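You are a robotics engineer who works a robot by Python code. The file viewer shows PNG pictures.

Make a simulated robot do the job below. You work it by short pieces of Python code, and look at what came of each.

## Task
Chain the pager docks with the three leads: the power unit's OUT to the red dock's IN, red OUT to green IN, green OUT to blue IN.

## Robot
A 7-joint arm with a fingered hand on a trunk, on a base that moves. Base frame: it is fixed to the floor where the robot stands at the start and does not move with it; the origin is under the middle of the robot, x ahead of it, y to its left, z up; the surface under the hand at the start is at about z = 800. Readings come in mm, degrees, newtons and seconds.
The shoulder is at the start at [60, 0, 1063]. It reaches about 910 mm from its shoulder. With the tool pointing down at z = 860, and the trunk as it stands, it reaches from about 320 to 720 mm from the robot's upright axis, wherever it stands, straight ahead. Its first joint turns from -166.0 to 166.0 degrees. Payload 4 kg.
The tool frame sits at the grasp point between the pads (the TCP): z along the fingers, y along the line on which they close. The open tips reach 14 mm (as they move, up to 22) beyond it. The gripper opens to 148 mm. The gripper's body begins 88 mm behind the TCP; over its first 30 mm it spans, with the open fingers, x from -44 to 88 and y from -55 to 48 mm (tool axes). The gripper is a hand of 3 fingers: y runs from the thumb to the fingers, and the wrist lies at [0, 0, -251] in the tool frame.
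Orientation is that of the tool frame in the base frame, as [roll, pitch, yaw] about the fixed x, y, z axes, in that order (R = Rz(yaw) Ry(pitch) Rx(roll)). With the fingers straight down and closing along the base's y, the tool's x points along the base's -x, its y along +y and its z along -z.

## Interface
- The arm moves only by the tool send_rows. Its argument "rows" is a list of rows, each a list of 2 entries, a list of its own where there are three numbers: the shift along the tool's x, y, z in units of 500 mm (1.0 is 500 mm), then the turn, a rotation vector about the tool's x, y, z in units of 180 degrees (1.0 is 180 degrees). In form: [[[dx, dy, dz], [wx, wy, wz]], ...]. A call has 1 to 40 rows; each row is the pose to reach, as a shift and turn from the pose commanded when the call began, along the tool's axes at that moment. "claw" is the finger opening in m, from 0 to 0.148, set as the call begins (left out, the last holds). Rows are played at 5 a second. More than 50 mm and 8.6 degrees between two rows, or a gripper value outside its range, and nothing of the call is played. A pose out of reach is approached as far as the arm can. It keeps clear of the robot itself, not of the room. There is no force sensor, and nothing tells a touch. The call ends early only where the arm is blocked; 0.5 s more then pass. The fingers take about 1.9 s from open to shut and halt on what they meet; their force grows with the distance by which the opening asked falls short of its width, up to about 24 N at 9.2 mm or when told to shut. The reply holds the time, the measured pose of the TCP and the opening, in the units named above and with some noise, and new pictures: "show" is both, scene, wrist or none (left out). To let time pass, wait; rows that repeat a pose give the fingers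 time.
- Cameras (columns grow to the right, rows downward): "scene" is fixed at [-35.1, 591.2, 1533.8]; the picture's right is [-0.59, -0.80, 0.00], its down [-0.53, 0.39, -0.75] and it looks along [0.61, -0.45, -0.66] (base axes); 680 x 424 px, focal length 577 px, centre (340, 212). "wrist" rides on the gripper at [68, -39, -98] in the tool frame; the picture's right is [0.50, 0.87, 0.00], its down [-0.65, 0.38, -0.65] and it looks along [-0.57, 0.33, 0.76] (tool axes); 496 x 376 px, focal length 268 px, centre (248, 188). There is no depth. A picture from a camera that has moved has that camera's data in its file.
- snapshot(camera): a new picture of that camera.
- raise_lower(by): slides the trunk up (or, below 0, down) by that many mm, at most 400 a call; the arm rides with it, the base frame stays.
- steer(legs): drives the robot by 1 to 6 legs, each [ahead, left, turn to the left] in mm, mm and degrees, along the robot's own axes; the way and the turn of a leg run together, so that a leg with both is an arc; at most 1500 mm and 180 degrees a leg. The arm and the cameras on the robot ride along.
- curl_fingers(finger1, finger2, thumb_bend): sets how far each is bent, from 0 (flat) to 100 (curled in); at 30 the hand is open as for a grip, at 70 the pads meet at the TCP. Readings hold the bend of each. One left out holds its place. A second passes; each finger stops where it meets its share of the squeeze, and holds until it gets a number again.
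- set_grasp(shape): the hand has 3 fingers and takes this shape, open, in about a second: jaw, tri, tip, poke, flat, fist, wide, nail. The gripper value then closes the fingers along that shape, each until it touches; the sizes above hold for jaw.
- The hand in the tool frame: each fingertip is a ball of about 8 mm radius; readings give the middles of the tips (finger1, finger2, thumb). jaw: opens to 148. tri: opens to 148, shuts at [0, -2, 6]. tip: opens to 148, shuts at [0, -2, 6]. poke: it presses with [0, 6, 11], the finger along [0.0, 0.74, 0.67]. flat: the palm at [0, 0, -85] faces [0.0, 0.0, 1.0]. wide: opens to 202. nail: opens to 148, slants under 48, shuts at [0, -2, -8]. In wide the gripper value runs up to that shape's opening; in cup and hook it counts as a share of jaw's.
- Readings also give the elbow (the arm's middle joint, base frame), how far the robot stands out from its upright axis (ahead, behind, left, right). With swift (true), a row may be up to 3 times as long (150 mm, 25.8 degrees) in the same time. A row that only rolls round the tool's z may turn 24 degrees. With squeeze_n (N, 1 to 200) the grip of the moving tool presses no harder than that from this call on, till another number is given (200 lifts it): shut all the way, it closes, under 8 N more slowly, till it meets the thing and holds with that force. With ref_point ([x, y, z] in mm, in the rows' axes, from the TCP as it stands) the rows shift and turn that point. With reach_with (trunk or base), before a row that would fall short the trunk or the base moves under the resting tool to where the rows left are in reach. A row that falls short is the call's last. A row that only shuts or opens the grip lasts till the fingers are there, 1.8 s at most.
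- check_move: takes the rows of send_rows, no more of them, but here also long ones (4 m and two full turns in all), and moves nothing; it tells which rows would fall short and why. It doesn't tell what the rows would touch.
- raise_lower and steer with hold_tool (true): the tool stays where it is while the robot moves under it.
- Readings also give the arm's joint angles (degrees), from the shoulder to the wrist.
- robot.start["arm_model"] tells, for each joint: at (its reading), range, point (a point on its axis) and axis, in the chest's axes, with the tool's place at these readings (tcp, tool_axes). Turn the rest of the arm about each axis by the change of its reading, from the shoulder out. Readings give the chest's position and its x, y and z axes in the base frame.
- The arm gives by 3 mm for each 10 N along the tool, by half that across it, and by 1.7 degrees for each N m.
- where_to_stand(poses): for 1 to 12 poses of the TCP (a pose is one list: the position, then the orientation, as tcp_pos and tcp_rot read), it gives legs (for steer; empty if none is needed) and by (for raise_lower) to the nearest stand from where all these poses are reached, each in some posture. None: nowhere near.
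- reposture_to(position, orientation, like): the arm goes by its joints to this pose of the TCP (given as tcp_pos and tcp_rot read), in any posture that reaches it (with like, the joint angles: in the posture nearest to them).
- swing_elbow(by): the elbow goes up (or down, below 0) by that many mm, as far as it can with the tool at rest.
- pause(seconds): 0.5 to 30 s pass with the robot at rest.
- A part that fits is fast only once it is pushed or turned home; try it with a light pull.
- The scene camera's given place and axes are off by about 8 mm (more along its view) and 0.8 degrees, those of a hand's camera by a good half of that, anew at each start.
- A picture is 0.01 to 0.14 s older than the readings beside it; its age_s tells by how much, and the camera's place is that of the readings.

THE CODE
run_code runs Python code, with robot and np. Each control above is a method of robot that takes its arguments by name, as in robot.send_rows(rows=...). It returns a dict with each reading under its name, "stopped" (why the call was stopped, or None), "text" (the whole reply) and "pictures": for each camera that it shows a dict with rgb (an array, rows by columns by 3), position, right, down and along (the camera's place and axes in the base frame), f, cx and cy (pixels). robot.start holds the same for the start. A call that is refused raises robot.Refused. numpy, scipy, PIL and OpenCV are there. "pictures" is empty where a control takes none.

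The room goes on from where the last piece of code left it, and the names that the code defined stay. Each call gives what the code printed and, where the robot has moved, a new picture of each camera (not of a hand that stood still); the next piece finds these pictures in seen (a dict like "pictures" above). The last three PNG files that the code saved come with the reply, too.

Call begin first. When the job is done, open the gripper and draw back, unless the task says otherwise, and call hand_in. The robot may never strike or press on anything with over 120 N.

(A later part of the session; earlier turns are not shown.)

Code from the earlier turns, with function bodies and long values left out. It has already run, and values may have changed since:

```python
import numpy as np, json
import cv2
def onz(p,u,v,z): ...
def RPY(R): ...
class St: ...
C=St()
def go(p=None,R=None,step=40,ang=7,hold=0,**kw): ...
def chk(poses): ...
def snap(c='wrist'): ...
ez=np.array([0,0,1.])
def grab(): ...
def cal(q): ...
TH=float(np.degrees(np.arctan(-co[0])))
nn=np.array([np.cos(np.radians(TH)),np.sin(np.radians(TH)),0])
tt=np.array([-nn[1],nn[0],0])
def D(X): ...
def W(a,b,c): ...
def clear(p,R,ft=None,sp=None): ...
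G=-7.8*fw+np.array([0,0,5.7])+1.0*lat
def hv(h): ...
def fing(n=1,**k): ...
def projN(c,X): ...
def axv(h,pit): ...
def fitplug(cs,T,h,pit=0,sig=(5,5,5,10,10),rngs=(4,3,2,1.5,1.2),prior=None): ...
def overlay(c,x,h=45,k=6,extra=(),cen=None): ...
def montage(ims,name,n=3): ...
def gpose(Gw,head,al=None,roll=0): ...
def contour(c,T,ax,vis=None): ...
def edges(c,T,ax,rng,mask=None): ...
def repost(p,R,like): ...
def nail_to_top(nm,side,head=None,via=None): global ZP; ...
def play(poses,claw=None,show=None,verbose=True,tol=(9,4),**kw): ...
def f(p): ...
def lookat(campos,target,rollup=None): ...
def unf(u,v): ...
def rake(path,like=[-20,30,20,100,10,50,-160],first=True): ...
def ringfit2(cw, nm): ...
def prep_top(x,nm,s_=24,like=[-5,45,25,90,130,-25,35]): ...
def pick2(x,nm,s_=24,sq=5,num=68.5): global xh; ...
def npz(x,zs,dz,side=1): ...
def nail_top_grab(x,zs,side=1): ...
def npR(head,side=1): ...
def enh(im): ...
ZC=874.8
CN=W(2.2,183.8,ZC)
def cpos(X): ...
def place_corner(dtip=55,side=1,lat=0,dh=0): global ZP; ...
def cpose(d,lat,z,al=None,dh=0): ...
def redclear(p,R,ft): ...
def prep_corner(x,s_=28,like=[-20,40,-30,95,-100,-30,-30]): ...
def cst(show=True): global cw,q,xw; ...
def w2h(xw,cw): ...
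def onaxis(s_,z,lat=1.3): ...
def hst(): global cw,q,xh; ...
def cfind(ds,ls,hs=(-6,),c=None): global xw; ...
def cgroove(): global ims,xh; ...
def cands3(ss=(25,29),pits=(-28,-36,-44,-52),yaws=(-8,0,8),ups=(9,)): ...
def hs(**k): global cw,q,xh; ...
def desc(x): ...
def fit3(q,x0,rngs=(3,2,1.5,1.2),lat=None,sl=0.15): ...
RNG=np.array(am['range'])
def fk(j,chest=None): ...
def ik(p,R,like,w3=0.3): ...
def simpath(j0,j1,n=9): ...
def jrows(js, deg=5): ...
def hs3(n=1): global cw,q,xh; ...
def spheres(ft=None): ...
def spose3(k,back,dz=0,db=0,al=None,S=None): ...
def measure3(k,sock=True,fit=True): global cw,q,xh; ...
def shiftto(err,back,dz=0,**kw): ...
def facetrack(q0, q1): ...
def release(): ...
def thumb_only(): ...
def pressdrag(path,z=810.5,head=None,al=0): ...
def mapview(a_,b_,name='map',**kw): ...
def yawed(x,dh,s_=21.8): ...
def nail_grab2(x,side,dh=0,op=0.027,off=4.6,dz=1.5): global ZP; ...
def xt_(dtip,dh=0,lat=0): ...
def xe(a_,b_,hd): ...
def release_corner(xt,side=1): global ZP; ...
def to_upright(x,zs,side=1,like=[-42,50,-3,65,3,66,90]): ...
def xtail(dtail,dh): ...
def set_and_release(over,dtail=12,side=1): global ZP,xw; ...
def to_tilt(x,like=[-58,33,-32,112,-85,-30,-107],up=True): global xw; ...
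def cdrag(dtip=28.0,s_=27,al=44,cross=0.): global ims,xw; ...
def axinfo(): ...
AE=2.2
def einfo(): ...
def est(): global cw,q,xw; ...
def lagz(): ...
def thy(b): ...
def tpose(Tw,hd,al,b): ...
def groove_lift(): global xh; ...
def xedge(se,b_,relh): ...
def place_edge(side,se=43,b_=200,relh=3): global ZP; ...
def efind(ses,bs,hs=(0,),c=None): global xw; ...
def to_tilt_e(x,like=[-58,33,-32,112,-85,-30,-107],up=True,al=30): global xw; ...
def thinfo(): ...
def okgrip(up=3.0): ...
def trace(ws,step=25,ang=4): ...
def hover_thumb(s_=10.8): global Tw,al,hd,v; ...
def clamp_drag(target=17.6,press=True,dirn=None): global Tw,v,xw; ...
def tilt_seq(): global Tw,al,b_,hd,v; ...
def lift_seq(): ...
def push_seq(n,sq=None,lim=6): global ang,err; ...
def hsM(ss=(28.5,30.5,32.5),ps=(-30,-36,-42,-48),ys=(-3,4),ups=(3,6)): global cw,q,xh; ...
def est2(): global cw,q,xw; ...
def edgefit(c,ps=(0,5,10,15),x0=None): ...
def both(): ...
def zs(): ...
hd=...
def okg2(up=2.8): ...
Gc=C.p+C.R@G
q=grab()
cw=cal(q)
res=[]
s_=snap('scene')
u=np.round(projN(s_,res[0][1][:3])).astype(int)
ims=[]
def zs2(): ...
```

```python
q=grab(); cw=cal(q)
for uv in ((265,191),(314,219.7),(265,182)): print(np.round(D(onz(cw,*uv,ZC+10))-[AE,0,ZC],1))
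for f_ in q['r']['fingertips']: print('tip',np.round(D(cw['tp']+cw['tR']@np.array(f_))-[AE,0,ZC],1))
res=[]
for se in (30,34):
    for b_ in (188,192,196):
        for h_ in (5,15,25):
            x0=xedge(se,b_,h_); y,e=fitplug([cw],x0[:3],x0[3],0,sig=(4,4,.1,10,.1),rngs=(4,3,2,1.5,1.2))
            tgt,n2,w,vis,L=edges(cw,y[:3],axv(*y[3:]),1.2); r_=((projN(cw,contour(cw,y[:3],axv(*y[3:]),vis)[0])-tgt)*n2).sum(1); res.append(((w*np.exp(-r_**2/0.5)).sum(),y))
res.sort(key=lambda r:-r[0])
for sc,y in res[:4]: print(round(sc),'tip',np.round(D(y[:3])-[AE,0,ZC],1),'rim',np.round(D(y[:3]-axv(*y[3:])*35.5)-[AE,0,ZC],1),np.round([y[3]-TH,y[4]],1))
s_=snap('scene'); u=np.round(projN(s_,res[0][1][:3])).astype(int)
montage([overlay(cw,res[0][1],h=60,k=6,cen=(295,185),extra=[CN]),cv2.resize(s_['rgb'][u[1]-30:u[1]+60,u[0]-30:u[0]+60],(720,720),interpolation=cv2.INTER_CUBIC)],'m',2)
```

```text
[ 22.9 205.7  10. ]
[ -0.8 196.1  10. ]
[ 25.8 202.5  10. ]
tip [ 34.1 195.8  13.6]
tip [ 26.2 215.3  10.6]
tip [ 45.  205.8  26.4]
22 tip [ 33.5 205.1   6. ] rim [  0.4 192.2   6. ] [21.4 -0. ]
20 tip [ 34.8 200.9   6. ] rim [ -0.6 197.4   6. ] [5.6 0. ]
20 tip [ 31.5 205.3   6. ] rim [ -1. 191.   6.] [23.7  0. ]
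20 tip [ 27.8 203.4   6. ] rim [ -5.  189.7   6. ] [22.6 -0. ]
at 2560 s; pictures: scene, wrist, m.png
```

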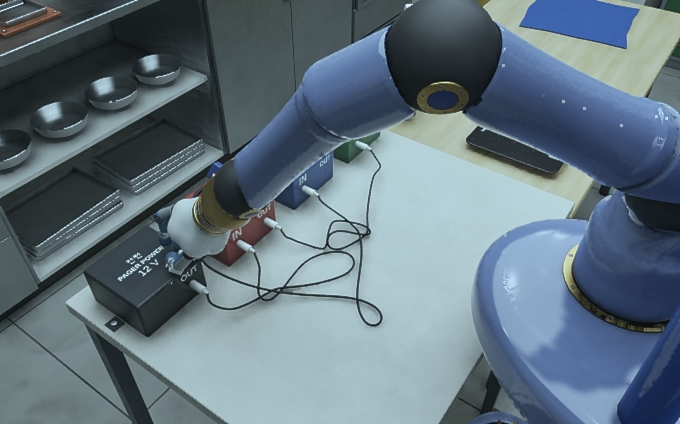

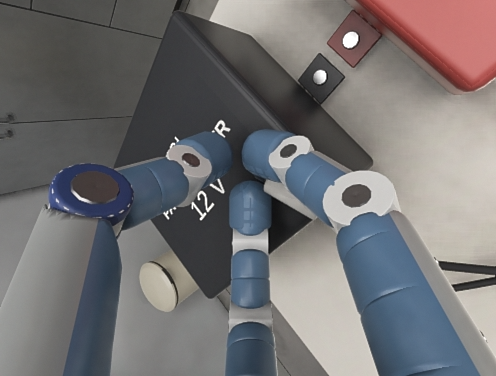

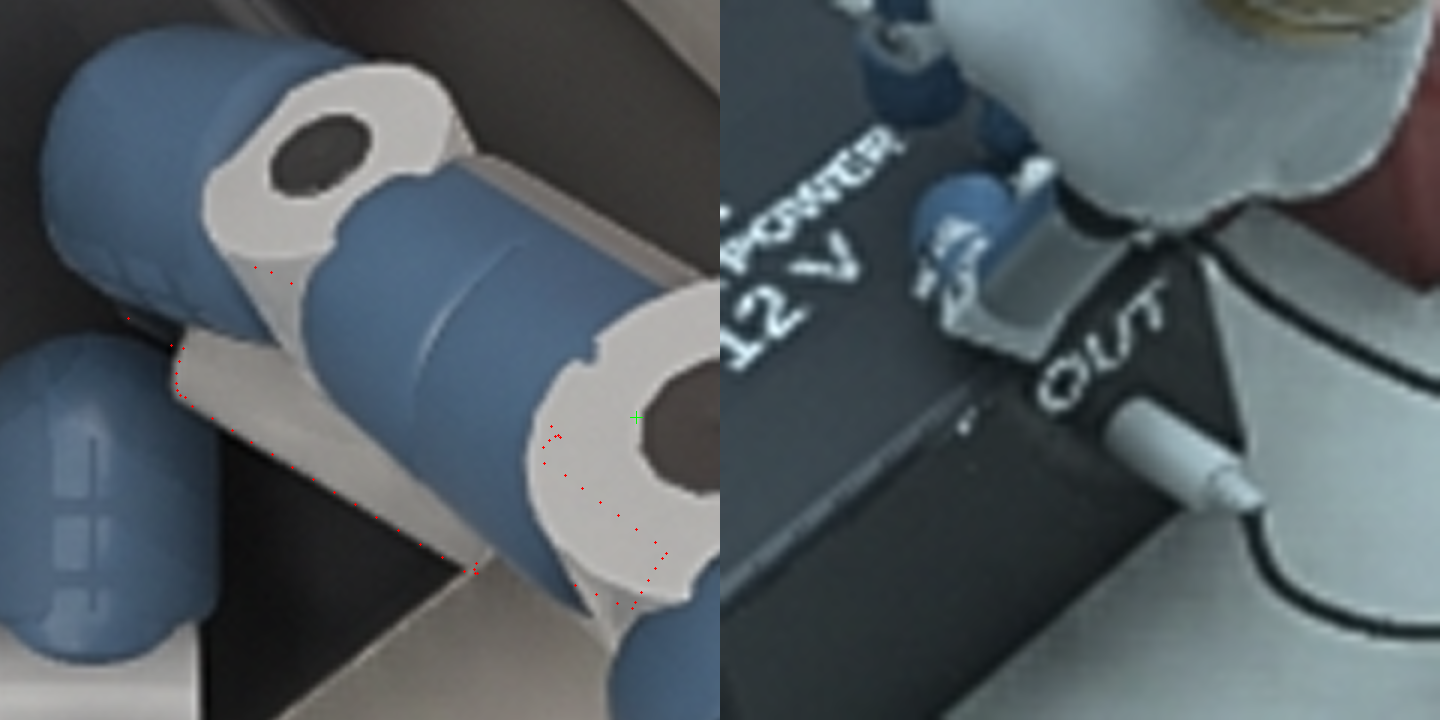

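```python
ims=[]; xw=res[0][1].copy()
fing(1,finger1=66,finger2=65); go(C.p+ez*4,step=1,hold=0,verbose=False); fing(1,finger1=63.5,finger2=63.5,thumb_bend=57); zs2()
go(C.p+ez*9,step=2,hold=1,verbose=False); zs2()
hd=TH+14; al=28
go(*gpose(onaxis(27,24,.6),hd,al),step=3,ang=2.5,hold=1,verbose=False)
c=efind((32,36),(189,192,195),(12,21,30)); ims.append(overlay(c,xw,h=70,k=3,cen=(265,175),extra=[CN]))
montage(ims,'m',3)
```

```text
fingers [67.0, 66.0, 66.0] [[10.2, 6.0, 6.6], [-13.6, 8.0, 5.9], [-0.1, -17.0, 5.6]] 10.1
fingers [62.0, 63.0, 62.0] [[19.7, 10.7, 6.4], [-18.0, 11.0, 6.0], [-0.4, -22.4, 6.0]] 23.7
[[19.7, 11.0, 6.6], [-18.0, 11.0, 6.0], [0.8, -29.0, 6.0]] [ 26.5 205.7  12.6]
[[19.7, 11.0, 6.6], [-18.0, 11.0, 6.0], [-0.1, -34.3, 6.1]] [ 26.4 205.8  22.8]
score 66 [ 33.1 208.5  27.1]
at 2569 s; pictures: scene, wrist, m.png
```

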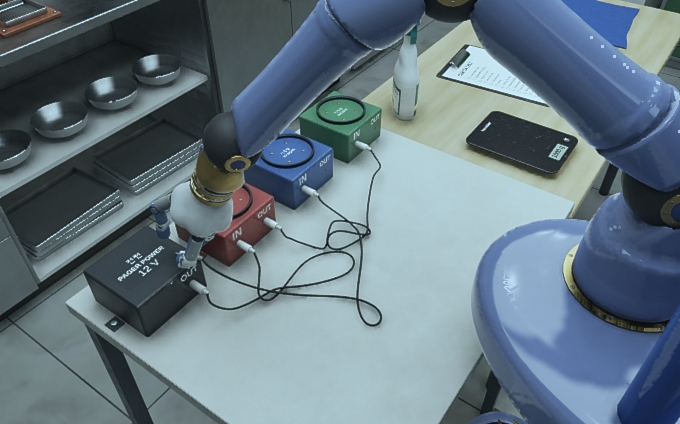

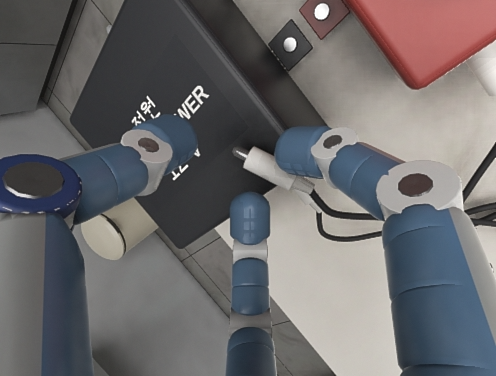

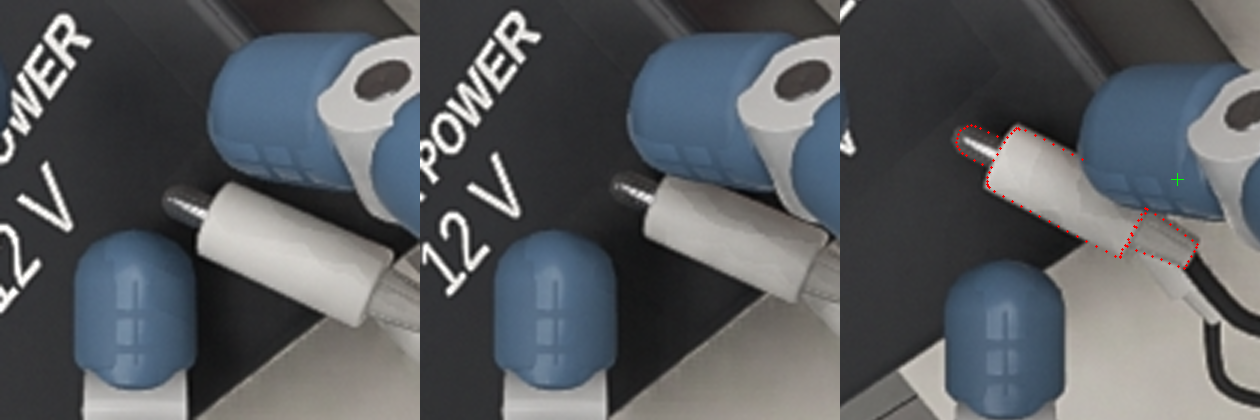

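```python
ims=[]; hd=TH+27; al=26
def cinfo():
    T=D(xw[:3])-[AE,183.8,0]; d=np.radians(xw[3]-TH); se=T[0]/np.cos(d); e=T[1]-se*np.sin(d)
    out=[]
    for f_ in q['r']['fingertips'][:2]:
        X=D(cw['tp']+cw['tR']@np.array(f_))-[AE,183.8,0]; out.append(round(float(np.hypot(min(X[0],0),min(X[1],0))),1))
    print('   corner: edge s %.1f, e %.1f, finger gaps'%(se,e),out); return se,e
go(hold=0,verbose=False,squeeze_n=4); fing(1,thumb_bend=57,finger1=63.5,finger2=63.5)
print(clear(*gpose(onaxis(30,10,.6),hd,al)),redclear(*gpose(onaxis(30,10,.6),hd,al),C.last['fingertips']))
go(*gpose(onaxis(30,22,.6),hd,al),step=3,ang=2.5,hold=1,verbose=False); est(); cinfo()
go(*gpose(onaxis(30,15,.6),hd,al),step=2,hold=2,verbose=False); s_,la=est(); cinfo()
Gc=C.p+C.R@G+hv(hd)*np.clip(s_-30,-2,2)*.8-hv(hd+90)*np.clip(la-1.3,-2,2)*.8
fing(1,finger1=64.6,finger2=64.6); Gc[2]=ZC+9.8
go(*gpose(Gc,hd,al),step=1.5,hold=2,verbose=False); s_,la=est(); cinfo(); print(q['r']['joint angles'])
montage(ims,'m',4)
```

```text
fingers [63.0, 63.0, 56.0] [[19.7, 11.0, 6.6], [-18.0, 11.0, 6.0], [-0.1, -34.3, 6.1]] 33.1
((np.float64(0.9), 'f30-box0'), (np.float64(73.6), 'f30')) (np.float64(16.6), 'f30')
sc 71 edge at s 33.3 tip b 208.1 head 26.6 | G [  2.6 196.9  21.9] s 29.3 lat 2.2 cmdz 22.0 [[19.7, 11.0, 6.6], [-18.0, 11.0, 6.0], [-0.1, -34.3, 6.1]]
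   corner: edge s 33.3, e 9.4, finger gaps [5.6, 7.9]
sc 87 edge at s 32.2 tip b 208.0 head 26.4 | G [  1.9 196.3  14.8] s 29.4 lat 1.5 cmdz 15.0 [[19.7, 11.0, 6.6], [-18.0, 11.0, 6.0], [-0.1, -34.3, 6.1]]
   corner: edge s 32.2, e 9.9, finger gaps [6.2, 8.6]
fingers [64.0, 64.0, 56.0] [[17.2, 10.3, 5.8], [-17.6, 8.9, 5.7], [-0.1, -34.3, 6.1]] 31.9
sc 82 edge at s 33.0 tip b 207.7 head 27.8 | G [  1.  195.8  10.5] s 30.5 lat 2.7 cmdz 9.8 [[15.4, 9.1, 4.7], [-17.6, 8.9, 5.7], [-0.1, -34.3, 6.1]]
   corner: edge s 33.0, e 8.5, finger gaps [2.4, 7.8]
[-28.5, 49.1, 17.6, 92.1, -35.8, 16.8, -155.9]
at 2576 s; pictures: scene, wrist, m.png
```

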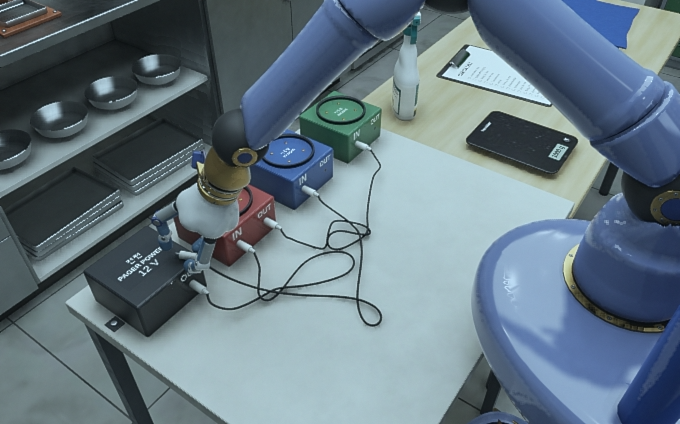

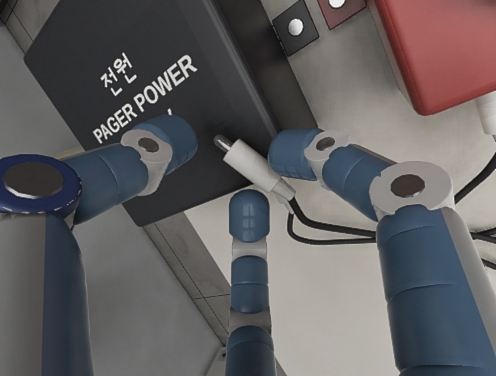

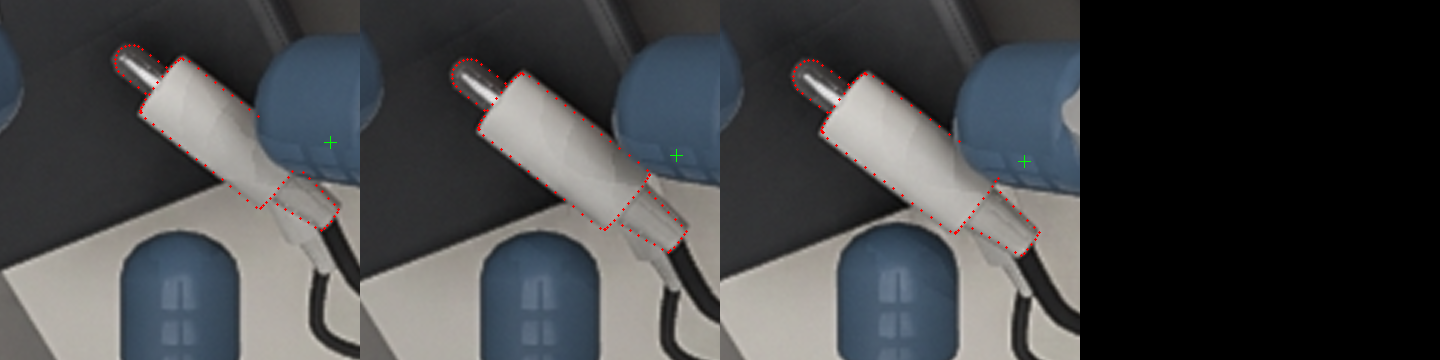

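```python
Gf=W(AE-7,181,ZC+1); ws=[gpose(Gf+ez*6,hd,32),gpose(Gf+ez*3,hd,40),gpose(Gf,hd,48),gpose(Gf+ez*26+hv(hd)*25,hd,48),gpose(W(0,195,915),TH+15,58),gpose(W(-55,140,915),TH+2,68)]
r=chk(ws); trace(ws,step=30,ang=5)
for j3 in (-10,-25,-40):
    print(j3,[ik(*w,[-55,40,j3,105,-60,-10 if i else 5,-110]) for i,w in enumerate([(C.p,C.R)]+ws[:3])])
```

```text
every row is in reach
fingertips at the last pose, as now bent (base frame): [[571.0, 323.0, 914.0], [560.0, 354.0, 913.0], [581.0, 344.0, 953.0]]
[ -27.   48.   18.   97.  -48.   11. -145.] 0.0 | [ -26.   47.   18.  101.  -80.    7. -113.] 0.0 | 
[ -25.   47.   18.  105. -133.    9.  -60.] 0.0 | [ -25.   47.   18.  108. -160.   14.  -35.] 0.0 | 
[ -20.   49.   23.  110. -164.   21.  -34.] 0.0 | [ -13.   53.   32.  113. -164.   29.  -41.] 0.0 | 
[ -13.   52.   32.  110. -161.   26.  -43.] 0.0 | [ -14.   51.   32.  108. -157.   24.  -46.] 0.0 | 
[ -15.   51.   32.  111. -158.   30.  -42.] 0.0 | [ -16.   51.   32.  113. -157.   36.  -40.] 0.0 | [ -18.   51.   32.  115. -156.   42.  -37.] 0.0 | [ -19.   51.   32.  116. -155.   48.  -35.] 0.0 | 
[ -20.   52.   32.  120. -155.   56.  -32.] 0.0 | [ -20.   52.   32.  124. -154.   63.  -30.] 0.0 | [ -21.   54.   32.  127. -153.   71.  -27.] 0.0 | [ -22.   55.   32.  129. -152.   79.  -25.] 0.0 | 
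-10 [(array([ -34.,   48.,    9.,   92.,  -16.,   15., -172.]), 0.0), (array([-47.,  46., -10., 101., -97.,  -9., -84.]), 0.0), (array([ -47.,   46.,  -10.,  108.,  -34.,  -16., -146.]), 0.0), (array([ -47.,   48.,  -10.,  113.,  -18.,  -30., -162.]), 0.0)]
-25 [(array([ -34.,   48.,    9.,   92.,  -16.,   15., -172.]), 0.0), (array([-58.,  48., -25., 101., -88., -18., -85.]), 0.0), (array([ -59.,   49.,  -25.,  108.,  -48.,  -23., -125.]), 0.0), (array([ -59.,   51.,  -25.,  113.,  -27.,  -34., -144.]), 0.0)]
-40 [(array([ -68.,   56.,  -40.,   92., -106.,  -31.,  -58.]), 0.0), (array([-69.,  54., -40., 101., -82., -28., -83.]), 0.0), (array([ -70.,   54.,  -40.,  108.,  -54.,  -31., -110.]), 0.0), (array([ -71.,   57.,  -40.,  113.,  -33.,  -40., -127.]), 0.0)]
at 2576 s; pictures: scene, wrist
```

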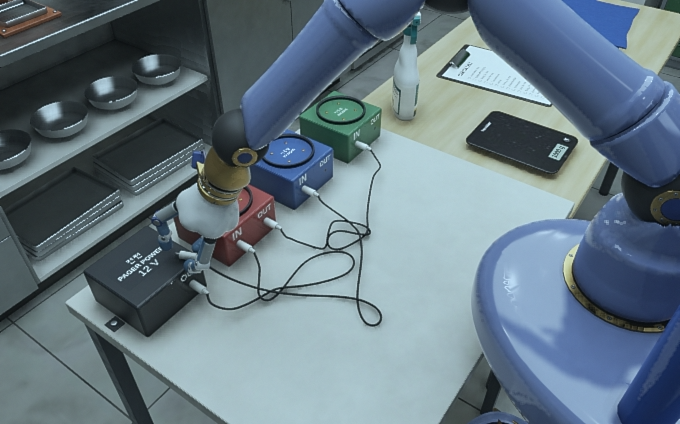

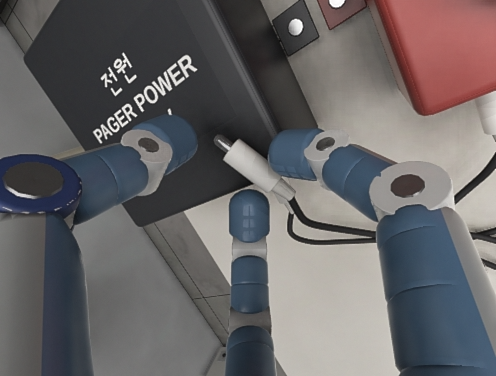

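```python
ims=[]
est(); cinfo()
fing(2,finger1=63.5,finger2=63.5)
est(); cinfo()
montage(ims,'a',2)
print(C.last['joint angles'])
```

```text
sc 84 edge at s 33.1 tip b 207.8 head 27.7 | G [  1.  195.9  10.5] s 30.5 lat 2.7 cmdz 9.8 [[15.4, 9.1, 4.7], [-17.6, 8.9, 5.7], [-0.1, -34.3, 6.1]]
   corner: edge s 33.1, e 8.6, finger gaps [2.3, 7.8]
fingers [64.0, 63.0, 56.0] [[19.3, 9.2, 3.2], [-18.5, 11.2, 6.4], [-0.1, -34.3, 6.1]] 32.3
sc 96 edge at s 32.6 tip b 208.6 head 27.9 | G [  1.  196.9   9.8] s 30.1 lat 2.7 cmdz 9.8 [[19.0, 11.3, 5.0], [-18.5, 11.2, 6.4], [-0.1, -34.3, 6.1]]
   corner: edge s 32.6, e 9.5, finger gaps [5.4, 9.8]
[-28.5, 49.2, 17.7, 92.1, -35.8, 16.7, -156.0]
at 2579 s; pictures: scene, wrist, a.png
```

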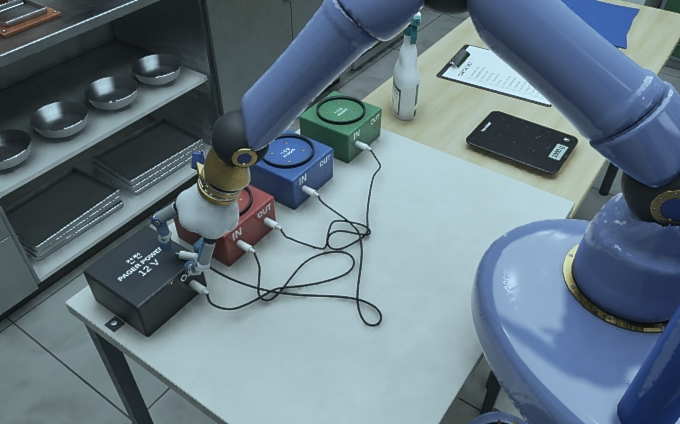

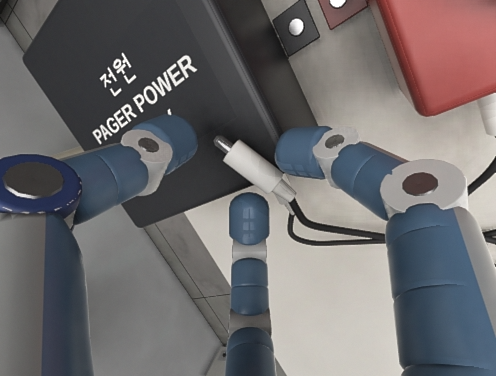

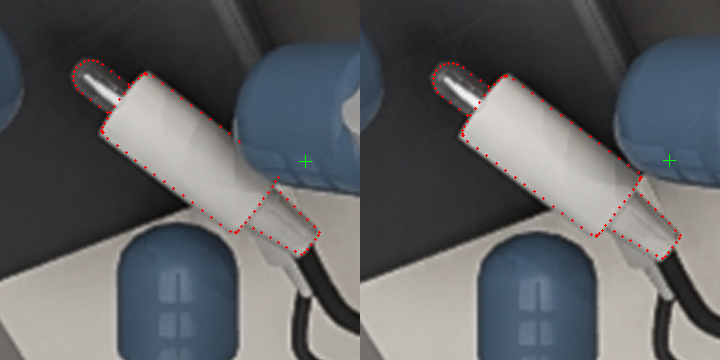

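```python
go(C.p+[0,0,20],step=5,verbose=False); go(C.p+[0,0,70],step=15,hold=1)
for a_,z_ in ((26,100),(26,10),(35,10),(44,100),(48,1),(48,27),(38,27)):
    for like in ([-68,56,-40,92,-106,-31,-58],[-58,33,-32,112,-85,-30,-107]):
        print(a_,z_,ik(*gpose(onaxis(30,z_,.6),hd,a_),like),end='   ')
    print()
print(RNG)
```

```text
t 2581.5 tcp [609.9, 411.0, 982.0] [-153.9, -0.1, -44.6] err [ 2.05 -1.01 -1.14] [ 0.   -0.14 -0.18] gap 32.5 bend [63.0, 63.0, 56.0]
26 100 (array([ -68.,   45.,  -40.,   91., -126.,  -35.,  -43.]), 0.0)   26 100 (array([ -63.,   42.,  -32.,   91., -134.,  -32.,  -38.]), 0.0)   
26 10 (array([ -68.,   56.,  -40.,   92., -106.,  -31.,  -59.]), 0.0)   26 10 (array([ -63.,   53.,  -32.,   92., -114.,  -26.,  -55.]), 0.0)   
35 10 (array([-70.,  54., -40., 101., -75., -27., -88.]), 0.0)   35 10 (array([-64.,  51., -32., 101., -77., -22., -92.]), 0.0)   
44 100 (array([ -71.,   41.,  -40.,  109.,  -65.,  -25., -103.]), 0.0)   44 100 (array([ -65.,   39.,  -32.,  109.,  -64.,  -20., -108.]), 0.0)   
48 1 (array([ -72.,   58.,  -40.,  110.,  -34.,  -37., -125.]), 0.0)   48 1 (array([ -66.,   54.,  -32.,  110.,  -31.,  -34., -134.]), 0.0)   
48 27 (array([ -72.,   53.,  -40.,  111.,  -38.,  -35., -124.]), 0.0)   48 27 (array([ -66.,   50.,  -32.,  111.,  -34.,  -32., -133.]), 0.0)   
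38 27 (array([-70.,  52., -40., 104., -68., -27., -96.]), 0.0)   38 27 (array([ -65.,   49.,  -32.,  104.,  -68.,  -22., -101.]), 0.0)   
[[-164.  164.]
 [ -84.  118.]
 [-147.  147.]
 [   2.  147.]
 [-164.  164.]
 [-115.  115.]
 [-172.  172.]]
at 2582 s; pictures: scene, wrist
```

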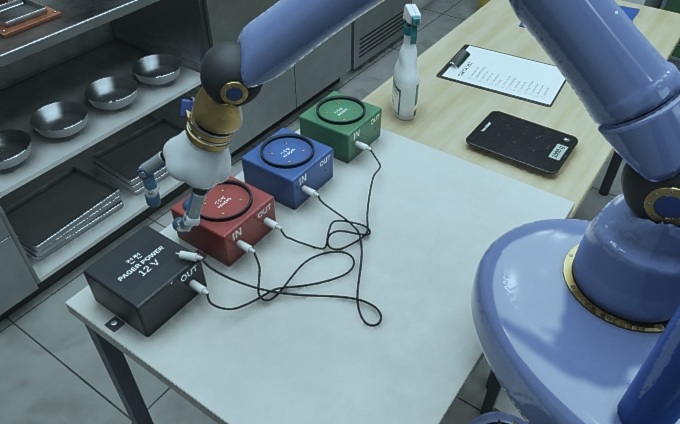

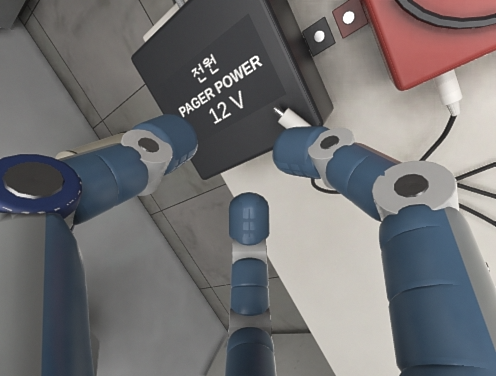

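```python
p_,R_=gpose(onaxis(30,135,.6)-nn*40,hd,36)
go(p_,R_,step=20,hold=0)
like,e=ik(p_,R_,[-70,45,-42,100,-85,-28,-80]); print(like,e)
r=repost(p_,R_,[float(v) for v in like])
```

```text
t 2582.7 tcp [568.3, 397.7, 1019.0] [-144.0, 0.1, -44.6] err [-0.26 -0.6   0.  ] [ 0.07  0.07 -0.18] gap 32.5 bend [63.0, 63.0, 56.0]
[ -76.   33.  -42.  109. -106.  -22.  -66.] 0.0
t 2584.7 tcp [567.9, 398.1, 1019.0] [-144.1, 0.0, -44.7] err [-0.66 -0.2   0.  ] [-0.07  0.07 -0.28] gap 32.5 bend [63.0, 63.0, 56.0]
[-73.8, 32.2, -39.7, 109.2, -107.7, -21.0, -64.5] [222.1, 188.4, 1411.8] None
at 2585 s; pictures: scene, wrist
```

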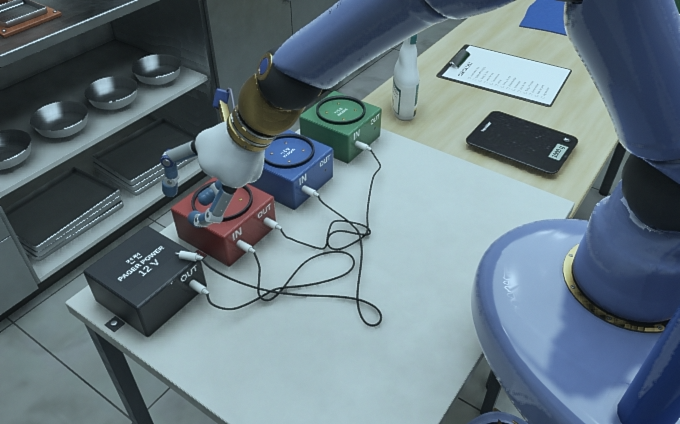

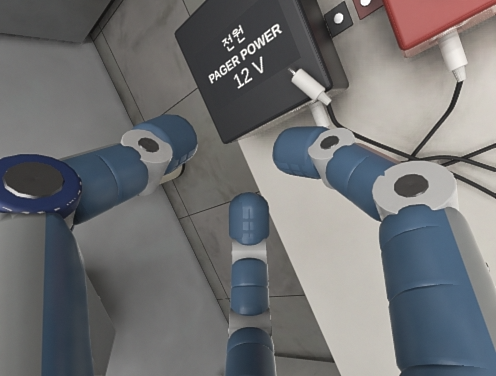

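```python
ims=[]
r=go(*gpose(onaxis(30,60,.6),hd,al),step=15,ang=3,hold=0); print(r['joint angles'])
r=go(*gpose(onaxis(30,24,.6),hd,al),step=8,hold=1); print(r['joint angles'])
est(); cinfo()
montage(ims,'a',1)
```

```text
t 2586.4 tcp [606.3, 411.7, 941.9] [-154.0, -0.3, -44.3] err [-1.26 -0.45 -1.44] [-0.21 -0.21  0.12] gap 32.5 bend [63.0, 63.0, 56.0]
[-69.2, 50.0, -41.7, 92.3, -115.7, -33.3, -51.0]
t 2587.8 tcp [607.0, 411.7, 907.2] [-154.0, -0.3, -44.5] err [-0.56 -0.45 -0.14] [-0.21 -0.21 -0.08] gap 32.5 bend [63.0, 63.0, 56.0]
[-66.7, 52.7, -37.6, 92.5, -111.5, -29.5, -55.3]
sc 59 edge at s 32.8 tip b 208.6 head 27.1 | G [  0.4 196.6  24. ] s 31.1 lat 2.5 cmdz 24.0 [[17.8, 9.9, 5.8], [-18.0, 10.2, 5.4], [-0.1, -34.3, 6.1]]
   corner: edge s 32.8, e 9.9, finger gaps [3.9, 9.8]
at 2588 s; pictures: scene, wrist, a.png
```

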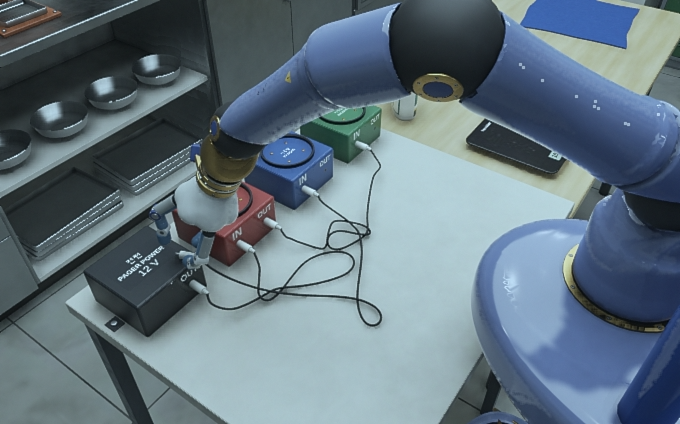

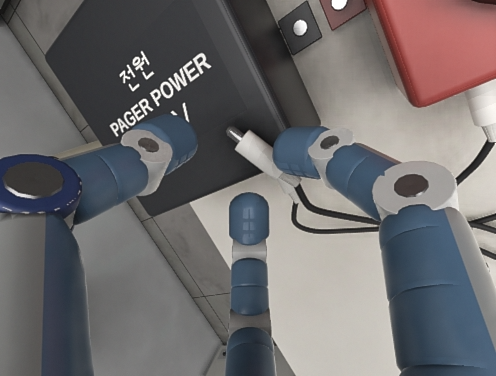

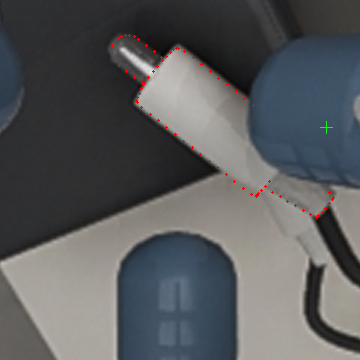

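```python
ims=[]
go(*gpose(onaxis(30,15,-0.6),hd,al),step=3,hold=1,verbose=False); s_,la=est(); cinfo()
Gc=C.p+C.R@G+hv(xw[3])*np.clip(s_-30.5,-2,2)*.8-hv(xw[3]+90)*np.clip(la-0.8,-2,2)*.8; Gc[2]=ZC+9.8
go(*gpose(Gc,hd,al),step=2,hold=2,verbose=False); s_,la=est(); cinfo()
montage(ims,'a',2)
```

```text
sc 82 edge at s 32.6 tip b 207.3 head 26.7 | G [  0.8 195.2  14.4] s 30.7 lat 1.9 cmdz 15.0 [[17.8, 9.9, 5.8], [-18.0, 10.2, 5.4], [-0.1, -34.3, 6.1]]
   corner: edge s 32.6, e 8.9, finger gaps [5.3, 9.4]
sc 92 edge at s 33.0 tip b 208.4 head 28.2 | G [  2.2 195.5   9.9] s 29.8 lat 1.3 cmdz 9.8 [[17.8, 9.9, 5.8], [-18.0, 10.2, 5.4], [-0.1, -34.3, 6.1]]
   corner: edge s 33.0, e 9.0, finger gaps [5.0, 8.0]
at 2591 s; pictures: scene, wrist, a.png
```

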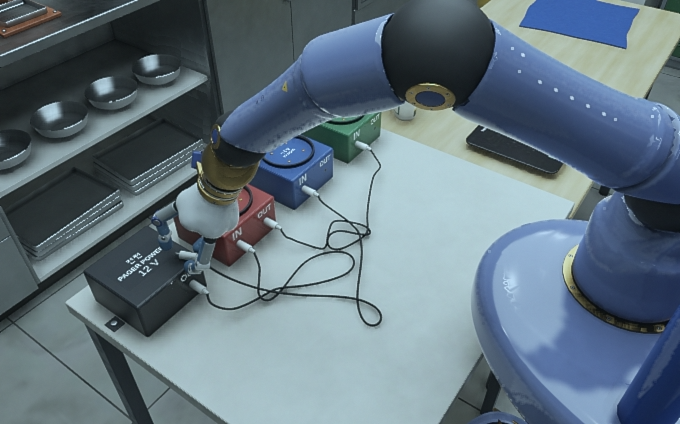

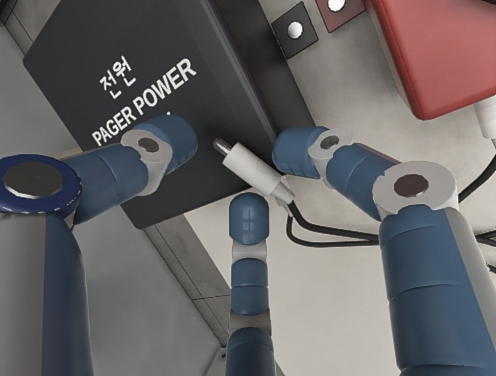

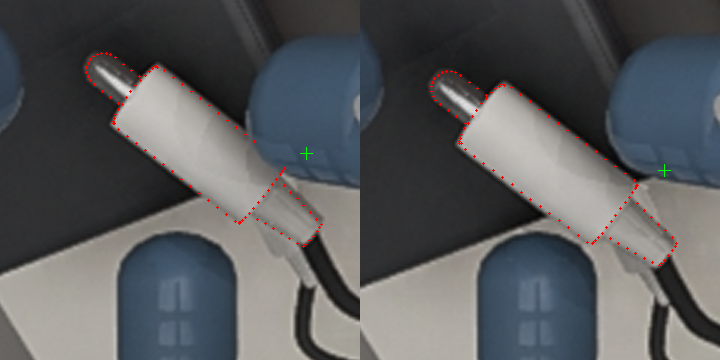

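```python
ims=[]
go(C.p-hv(xw[3])*0.5,step=1,hold=1,verbose=False,squeeze_n=4)
fing(1,finger1=66,finger2=66); est(); cinfo()
fing(2,finger1=67.8,finger2=67.8); est(); cinfo()
montage(ims,'a',2)
```

```text
fingers [63.0, 65.0, 56.0] [[16.9, 8.7, 7.2], [-14.7, 8.8, 5.4], [-0.1, -34.3, 6.1]] 31.2
sc 102 edge at s 32.9 tip b 208.1 head 27.8 | G [  0.8 194.6  10.5] s 31.3 lat 1.3 cmdz 9.8 [[16.9, 8.7, 7.2], [-14.9, 8.4, 6.7], [-0.1, -34.3, 6.1]]
   corner: edge s 32.9, e 8.9, finger gaps [4.3, 6.0]
fingers [63.0, 66.0, 56.0] [[16.7, 9.5, 7.4], [-14.1, 7.7, 6.1], [-0.1, -34.3, 6.1]] 31.1
sc 109 edge at s 33.1 tip b 207.6 head 27.3 | G [  0.8 194.6  10.6] s 31.4 lat 1.5 cmdz 9.8 [[16.7, 9.5, 7.4], [-14.1, 7.7, 6.1], [-0.1, -34.3, 6.1]]
   corner: edge s 33.1, e 8.7, finger gaps [4.4, 5.3]
at 2595 s; pictures: scene, wrist, a.png
```

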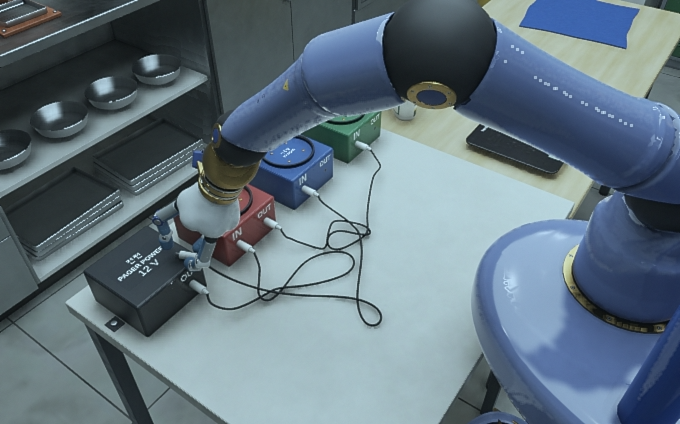

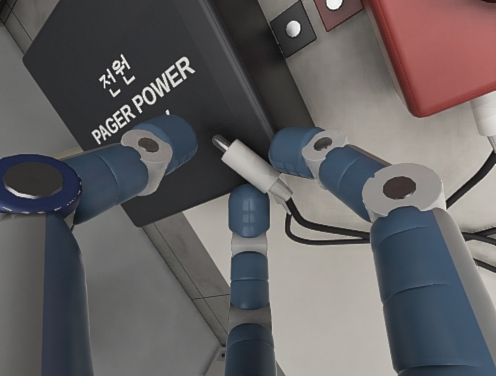

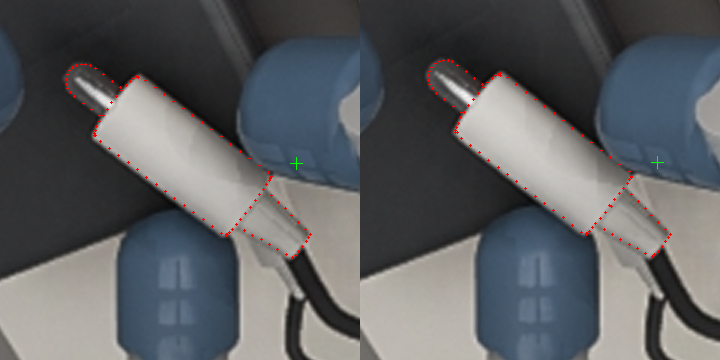

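```python
def finfo():
    for f_ in q['r']['fingertips']:
        Tt=cw['tp']+cw['tR']@np.array(f_); d=Tt-xw[:3]; v=np.array([-d@hv(xw[3]),d@hv(xw[3]+90),Tt[2]-ZC]); print('   s,lat,z',np.round(v,1),'D',np.round(D(Tt)-[AE,183.8,ZC],1))
finfo(); print(q['r']['tcp_pos'],q['r']['tcp_rot'],C.p,RPY(C.R))
```

```text
s,lat,z [ 32.3 -15.2   8.4] D [ 7.7 -4.4  8.4]
   s,lat,z [31.  15.6 10.3] D [-5.3 23.5 10.3]
   s,lat,z [-6.6  1.4 28.7] D [34.6 28.2 28.7]
[608.2, 410.9, 893.6] [-154.0, -0.2, -44.5] [608.84 410.92 893.14] [-154.      0.    -44.42]
at 2595 s; pictures: none, as the robot has not moved
```

```python
ims=[]
fing(1,finger1=64,finger2=64.5)
go(C.p+[0,0,1.2]+hv(xw[3])*0.6,step=1,hold=1,verbose=False,squeeze_n=4)
fing(1,finger1=66,finger2=66); est(); cinfo(); finfo()
fing(2,finger1=67.8,finger2=67.8); est(); cinfo(); finfo()
montage(ims,'a',2)
```

```text
fingers [63.0, 64.0, 56.0] [[18.3, 9.8, 7.8], [-16.0, 9.0, 7.0], [-0.1, -34.3, 6.1]] 32.2
fingers [64.0, 66.0, 56.0] [[16.2, 10.0, 6.9], [-12.8, 8.1, 5.9], [-0.1, -34.3, 6.1]] 31.2
sc 104 edge at s 34.9 tip b 205.5 head 24.2 | G [  3.2 194.7  11.4] s 30.5 lat 1.8 cmdz 11.0 [[16.3, 8.9, 7.5], [-12.8, 8.1, 5.9], [-0.1, -34.3, 6.1]]
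   corner: edge s 34.9, e 7.4, finger gaps [3.8, 2.8]
   s,lat,z [ 30.  -14.5   9.4] D [10.4 -3.8  9.4]
   s,lat,z [31.3 14.6 11. ] D [-2.8 22.2 11. ]
   s,lat,z [-7.4  3.9 29.5] D [37.  28.3 29.5]
fingers [64.0, 67.0, 56.0] [[16.2, 9.1, 7.8], [-12.7, 6.4, 6.1], [-0.1, -34.3, 6.1]] 31.0
sc 98 edge at s 35.2 tip b 204.8 head 23.9 | G [  3.1 194.7  11.6] s 30.7 lat 2.6 cmdz 11.0 [[16.2, 9.1, 7.8], [-12.7, 6.4, 6.1], [-0.1, -34.3, 6.1]]
   corner: edge s 35.2, e 6.7, finger gaps [3.7, 1.4]
   s,lat,z [ 30.1 -13.6   9.2] D [10.2 -3.7  9.2]
   s,lat,z [29.9 15.3 11.7] D [-1.4 22.9 11.7]
   s,lat,z [-7.3  4.8 29.7] D [36.9 28.3 29.7]
at 2601 s; pictures: scene, wrist, a.png
```

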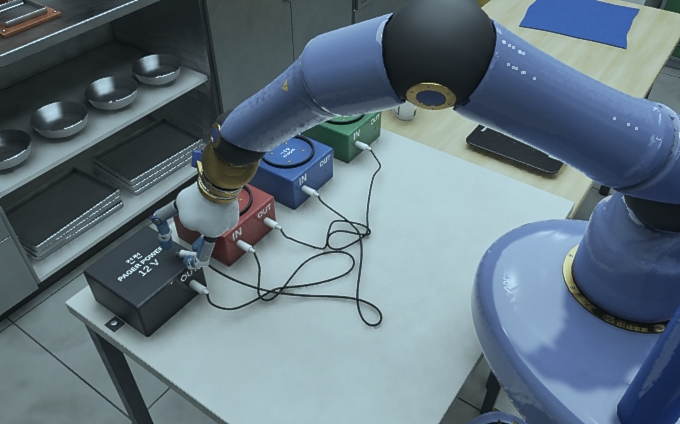

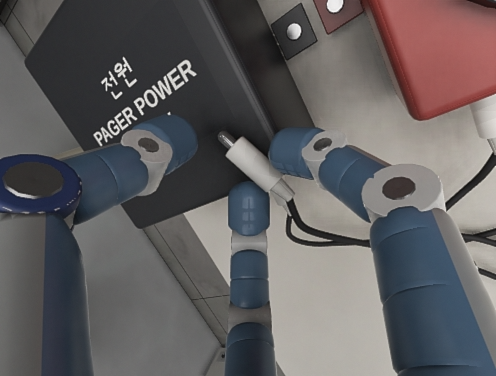

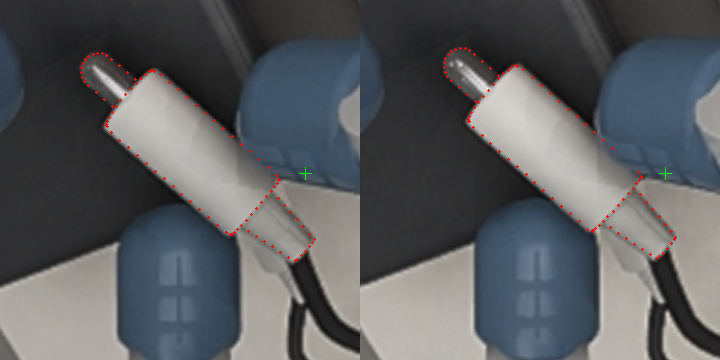

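```python
ims=[]
mv=-tt*2.0-nn*1.0
go(C.p+mv,step=1,hold=2,verbose=False); xw[:3]+=mv*.7; est(); cinfo(); finfo()
fing(1,finger1=67.8,finger2=67.8); est(); cinfo(); finfo()
montage(ims,'a',2)
```

```text
sc 90 edge at s 34.8 tip b 203.5 head 23.7 | G [  1.7 193.1   9.8] s 31.9 lat 2.6 cmdz 11.0 [[15.6, 7.2, 6.9], [-12.7, 6.4, 6.1], [-0.1, -34.3, 6.1]]
   corner: edge s 34.8, e 5.7, finger gaps [4.2, 2.8]
   s,lat,z [ 29.9 -13.    9. ] D [ 9.7 -4.2  9. ]
   s,lat,z [31.1 15.3 10. ] D [-2.8 21.2 10. ]
   s,lat,z [-6.1  4.9 27.9] D [35.5 26.6 27.9]
fingers [65.0, 67.0, 56.0] [[15.3, 9.8, 7.1], [-12.7, 6.4, 6.1], [-0.1, -34.3, 6.1]] 29.8
sc 94 edge at s 34.5 tip b 202.7 head 21.9 | G [  1.5 193.1  10.1] s 31.9 lat 2.6 cmdz 11.0 [[15.3, 9.8, 7.1], [-12.7, 6.4, 6.1], [-0.1, -34.3, 6.1]]
   corner: edge s 34.5, e 6.0, finger gaps [4.8, 3.0]
   s,lat,z [ 31.7 -12.8   8.1] D [ 7.4 -4.8  8.1]
   s,lat,z [31.6 15.3 10.3] D [-3.  21.3 10.3]
   s,lat,z [-6.   6.1 28.2] D [35.3 26.8 28.2]
at 2604 s; pictures: scene, wrist, a.png
```

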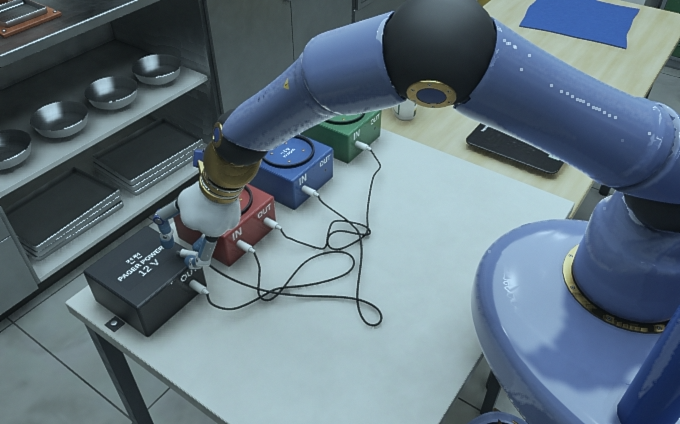

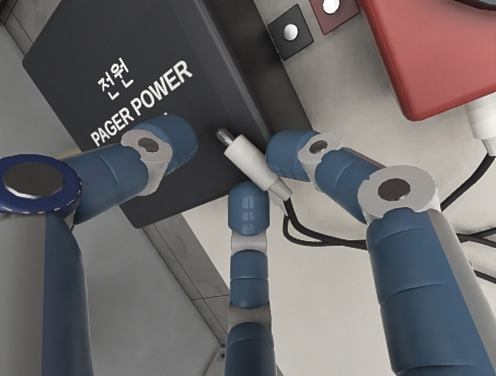

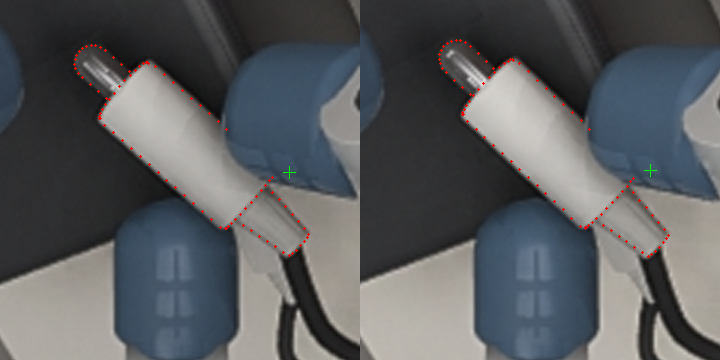

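```python
ims=[]
mv=-tt*1.5-hv(TH+24)*2.5
go(C.p+mv,step=1,hold=2,verbose=False); xw[:3]+=mv*.9; est(); cinfo(); finfo()
fing(1,finger2=66.0); fing(1,finger1=67.8); est(); cinfo(); finfo()
montage(ims,'a',2)
```

```text
sc 33 edge at s 31.9 tip b 204.4 head 25.2 | G [ -1.  191.4  11.6] s 32.6 lat 0.9 cmdz 11.0 [[11.5, 7.7, 5.9], [-12.7, 6.4, 6.1], [-0.1, -34.3, 6.1]]
   corner: edge s 31.9, e 7.1, finger gaps [2.6, 5.5]
   s,lat,z [ 32.1 -10.6  11.5] D [ 4.4 -2.6 11.5]
   s,lat,z [31.6 13.6 11.8] D [-5.5 19.5 11.8]
   s,lat,z [-5.4  2.3 29.7] D [32.7 25.  29.7]
fingers [67.0, 67.0, 56.0] [[11.5, 7.7, 5.9], [-13.0, 7.2, 6.3], [-0.1, -34.3, 6.1]] 26.6
fingers [67.0, 66.0, 56.0] [[11.5, 7.7, 5.9], [-13.0, 7.2, 6.3], [-0.1, -34.3, 6.1]] 26.6
sc 56 edge at s 31.8 tip b 207.0 head 30.5 | G [ -1.  191.2  11.4] s 32.5 lat 0.8 cmdz 11.0 [[11.5, 7.7, 5.9], [-13.0, 7.2, 6.3], [-0.1, -34.3, 6.1]]
   corner: edge s 31.8, e 7.1, finger gaps [2.8, 6.2]
   s,lat,z [ 33.  -10.7  11.3] D [ 4.4 -2.8 11.3]
   s,lat,z [30.9 13.7 11. ] D [-6.2 19.3 11. ]
   s,lat,z [-5.4 -1.4 29.5] D [32.8 24.8 29.5]
at 2608 s; pictures: scene, wrist, a.png
```

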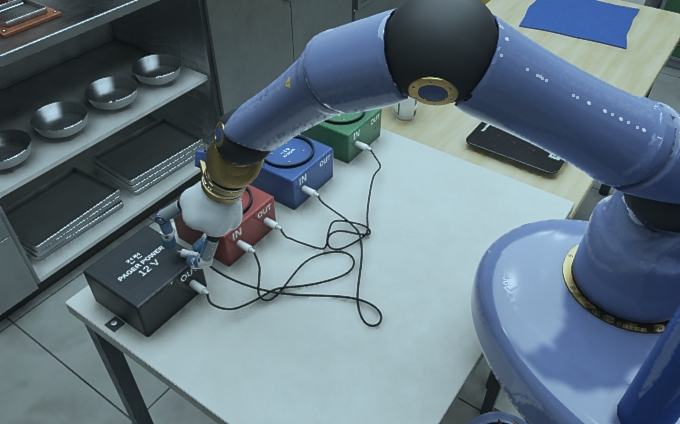

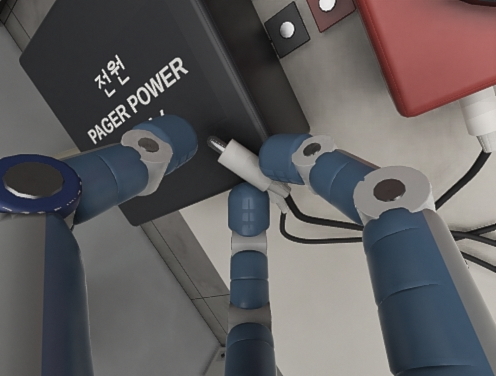

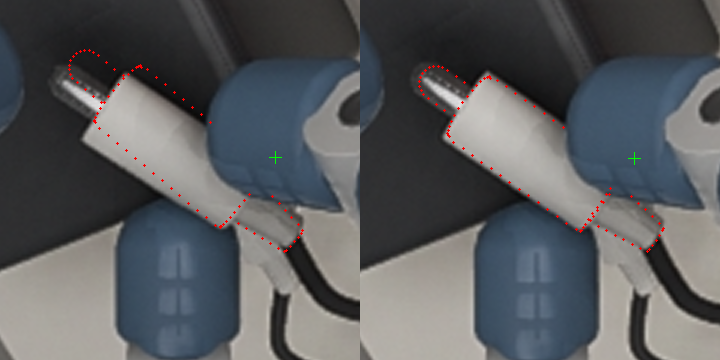

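```python
ims=[]
xw=yawed(xw,3,30)
est(); cinfo(); finfo()
est2(); cinfo(); finfo()
montage(ims,'a',2)
```

```text
sc 58 edge at s 31.8 tip b 207.4 head 31.4 | G [ -1.  191.2  11.4] s 32.5 lat 0.8 cmdz 11.0 [[11.5, 7.7, 5.9], [-13.0, 7.2, 6.3], [-0.1, -34.3, 6.1]]
   corner: edge s 31.8, e 7.0, finger gaps [2.8, 6.2]
   s,lat,z [ 33.2 -10.7  11.3] D [ 4.4 -2.8 11.3]
   s,lat,z [30.7 13.7 11. ] D [-6.2 19.3 11. ]
   s,lat,z [-5.4 -1.9 29.5] D [32.8 24.8 29.5]
sc 64 edge at s 31.9 tip b 206.4 head 29.5 pitch 2.5 | G [ -1.  191.2  11.4] s 32.5 lat 0.9 [[11.5, 7.7, 5.9], [-13.0, 7.2, 6.3], [-0.1, -34.3, 6.1]]
   corner: edge s 31.9, e 6.9, finger gaps [2.8, 6.2]
   s,lat,z [ 32.8 -10.6  11.3] D [ 4.4 -2.8 11.3]
   s,lat,z [31.1 13.8 11. ] D [-6.2 19.3 11. ]
   s,lat,z [-5.5 -0.6 29.5] D [32.8 24.8 29.5]
at 2609 s; pictures: scene, wrist, a.png
```

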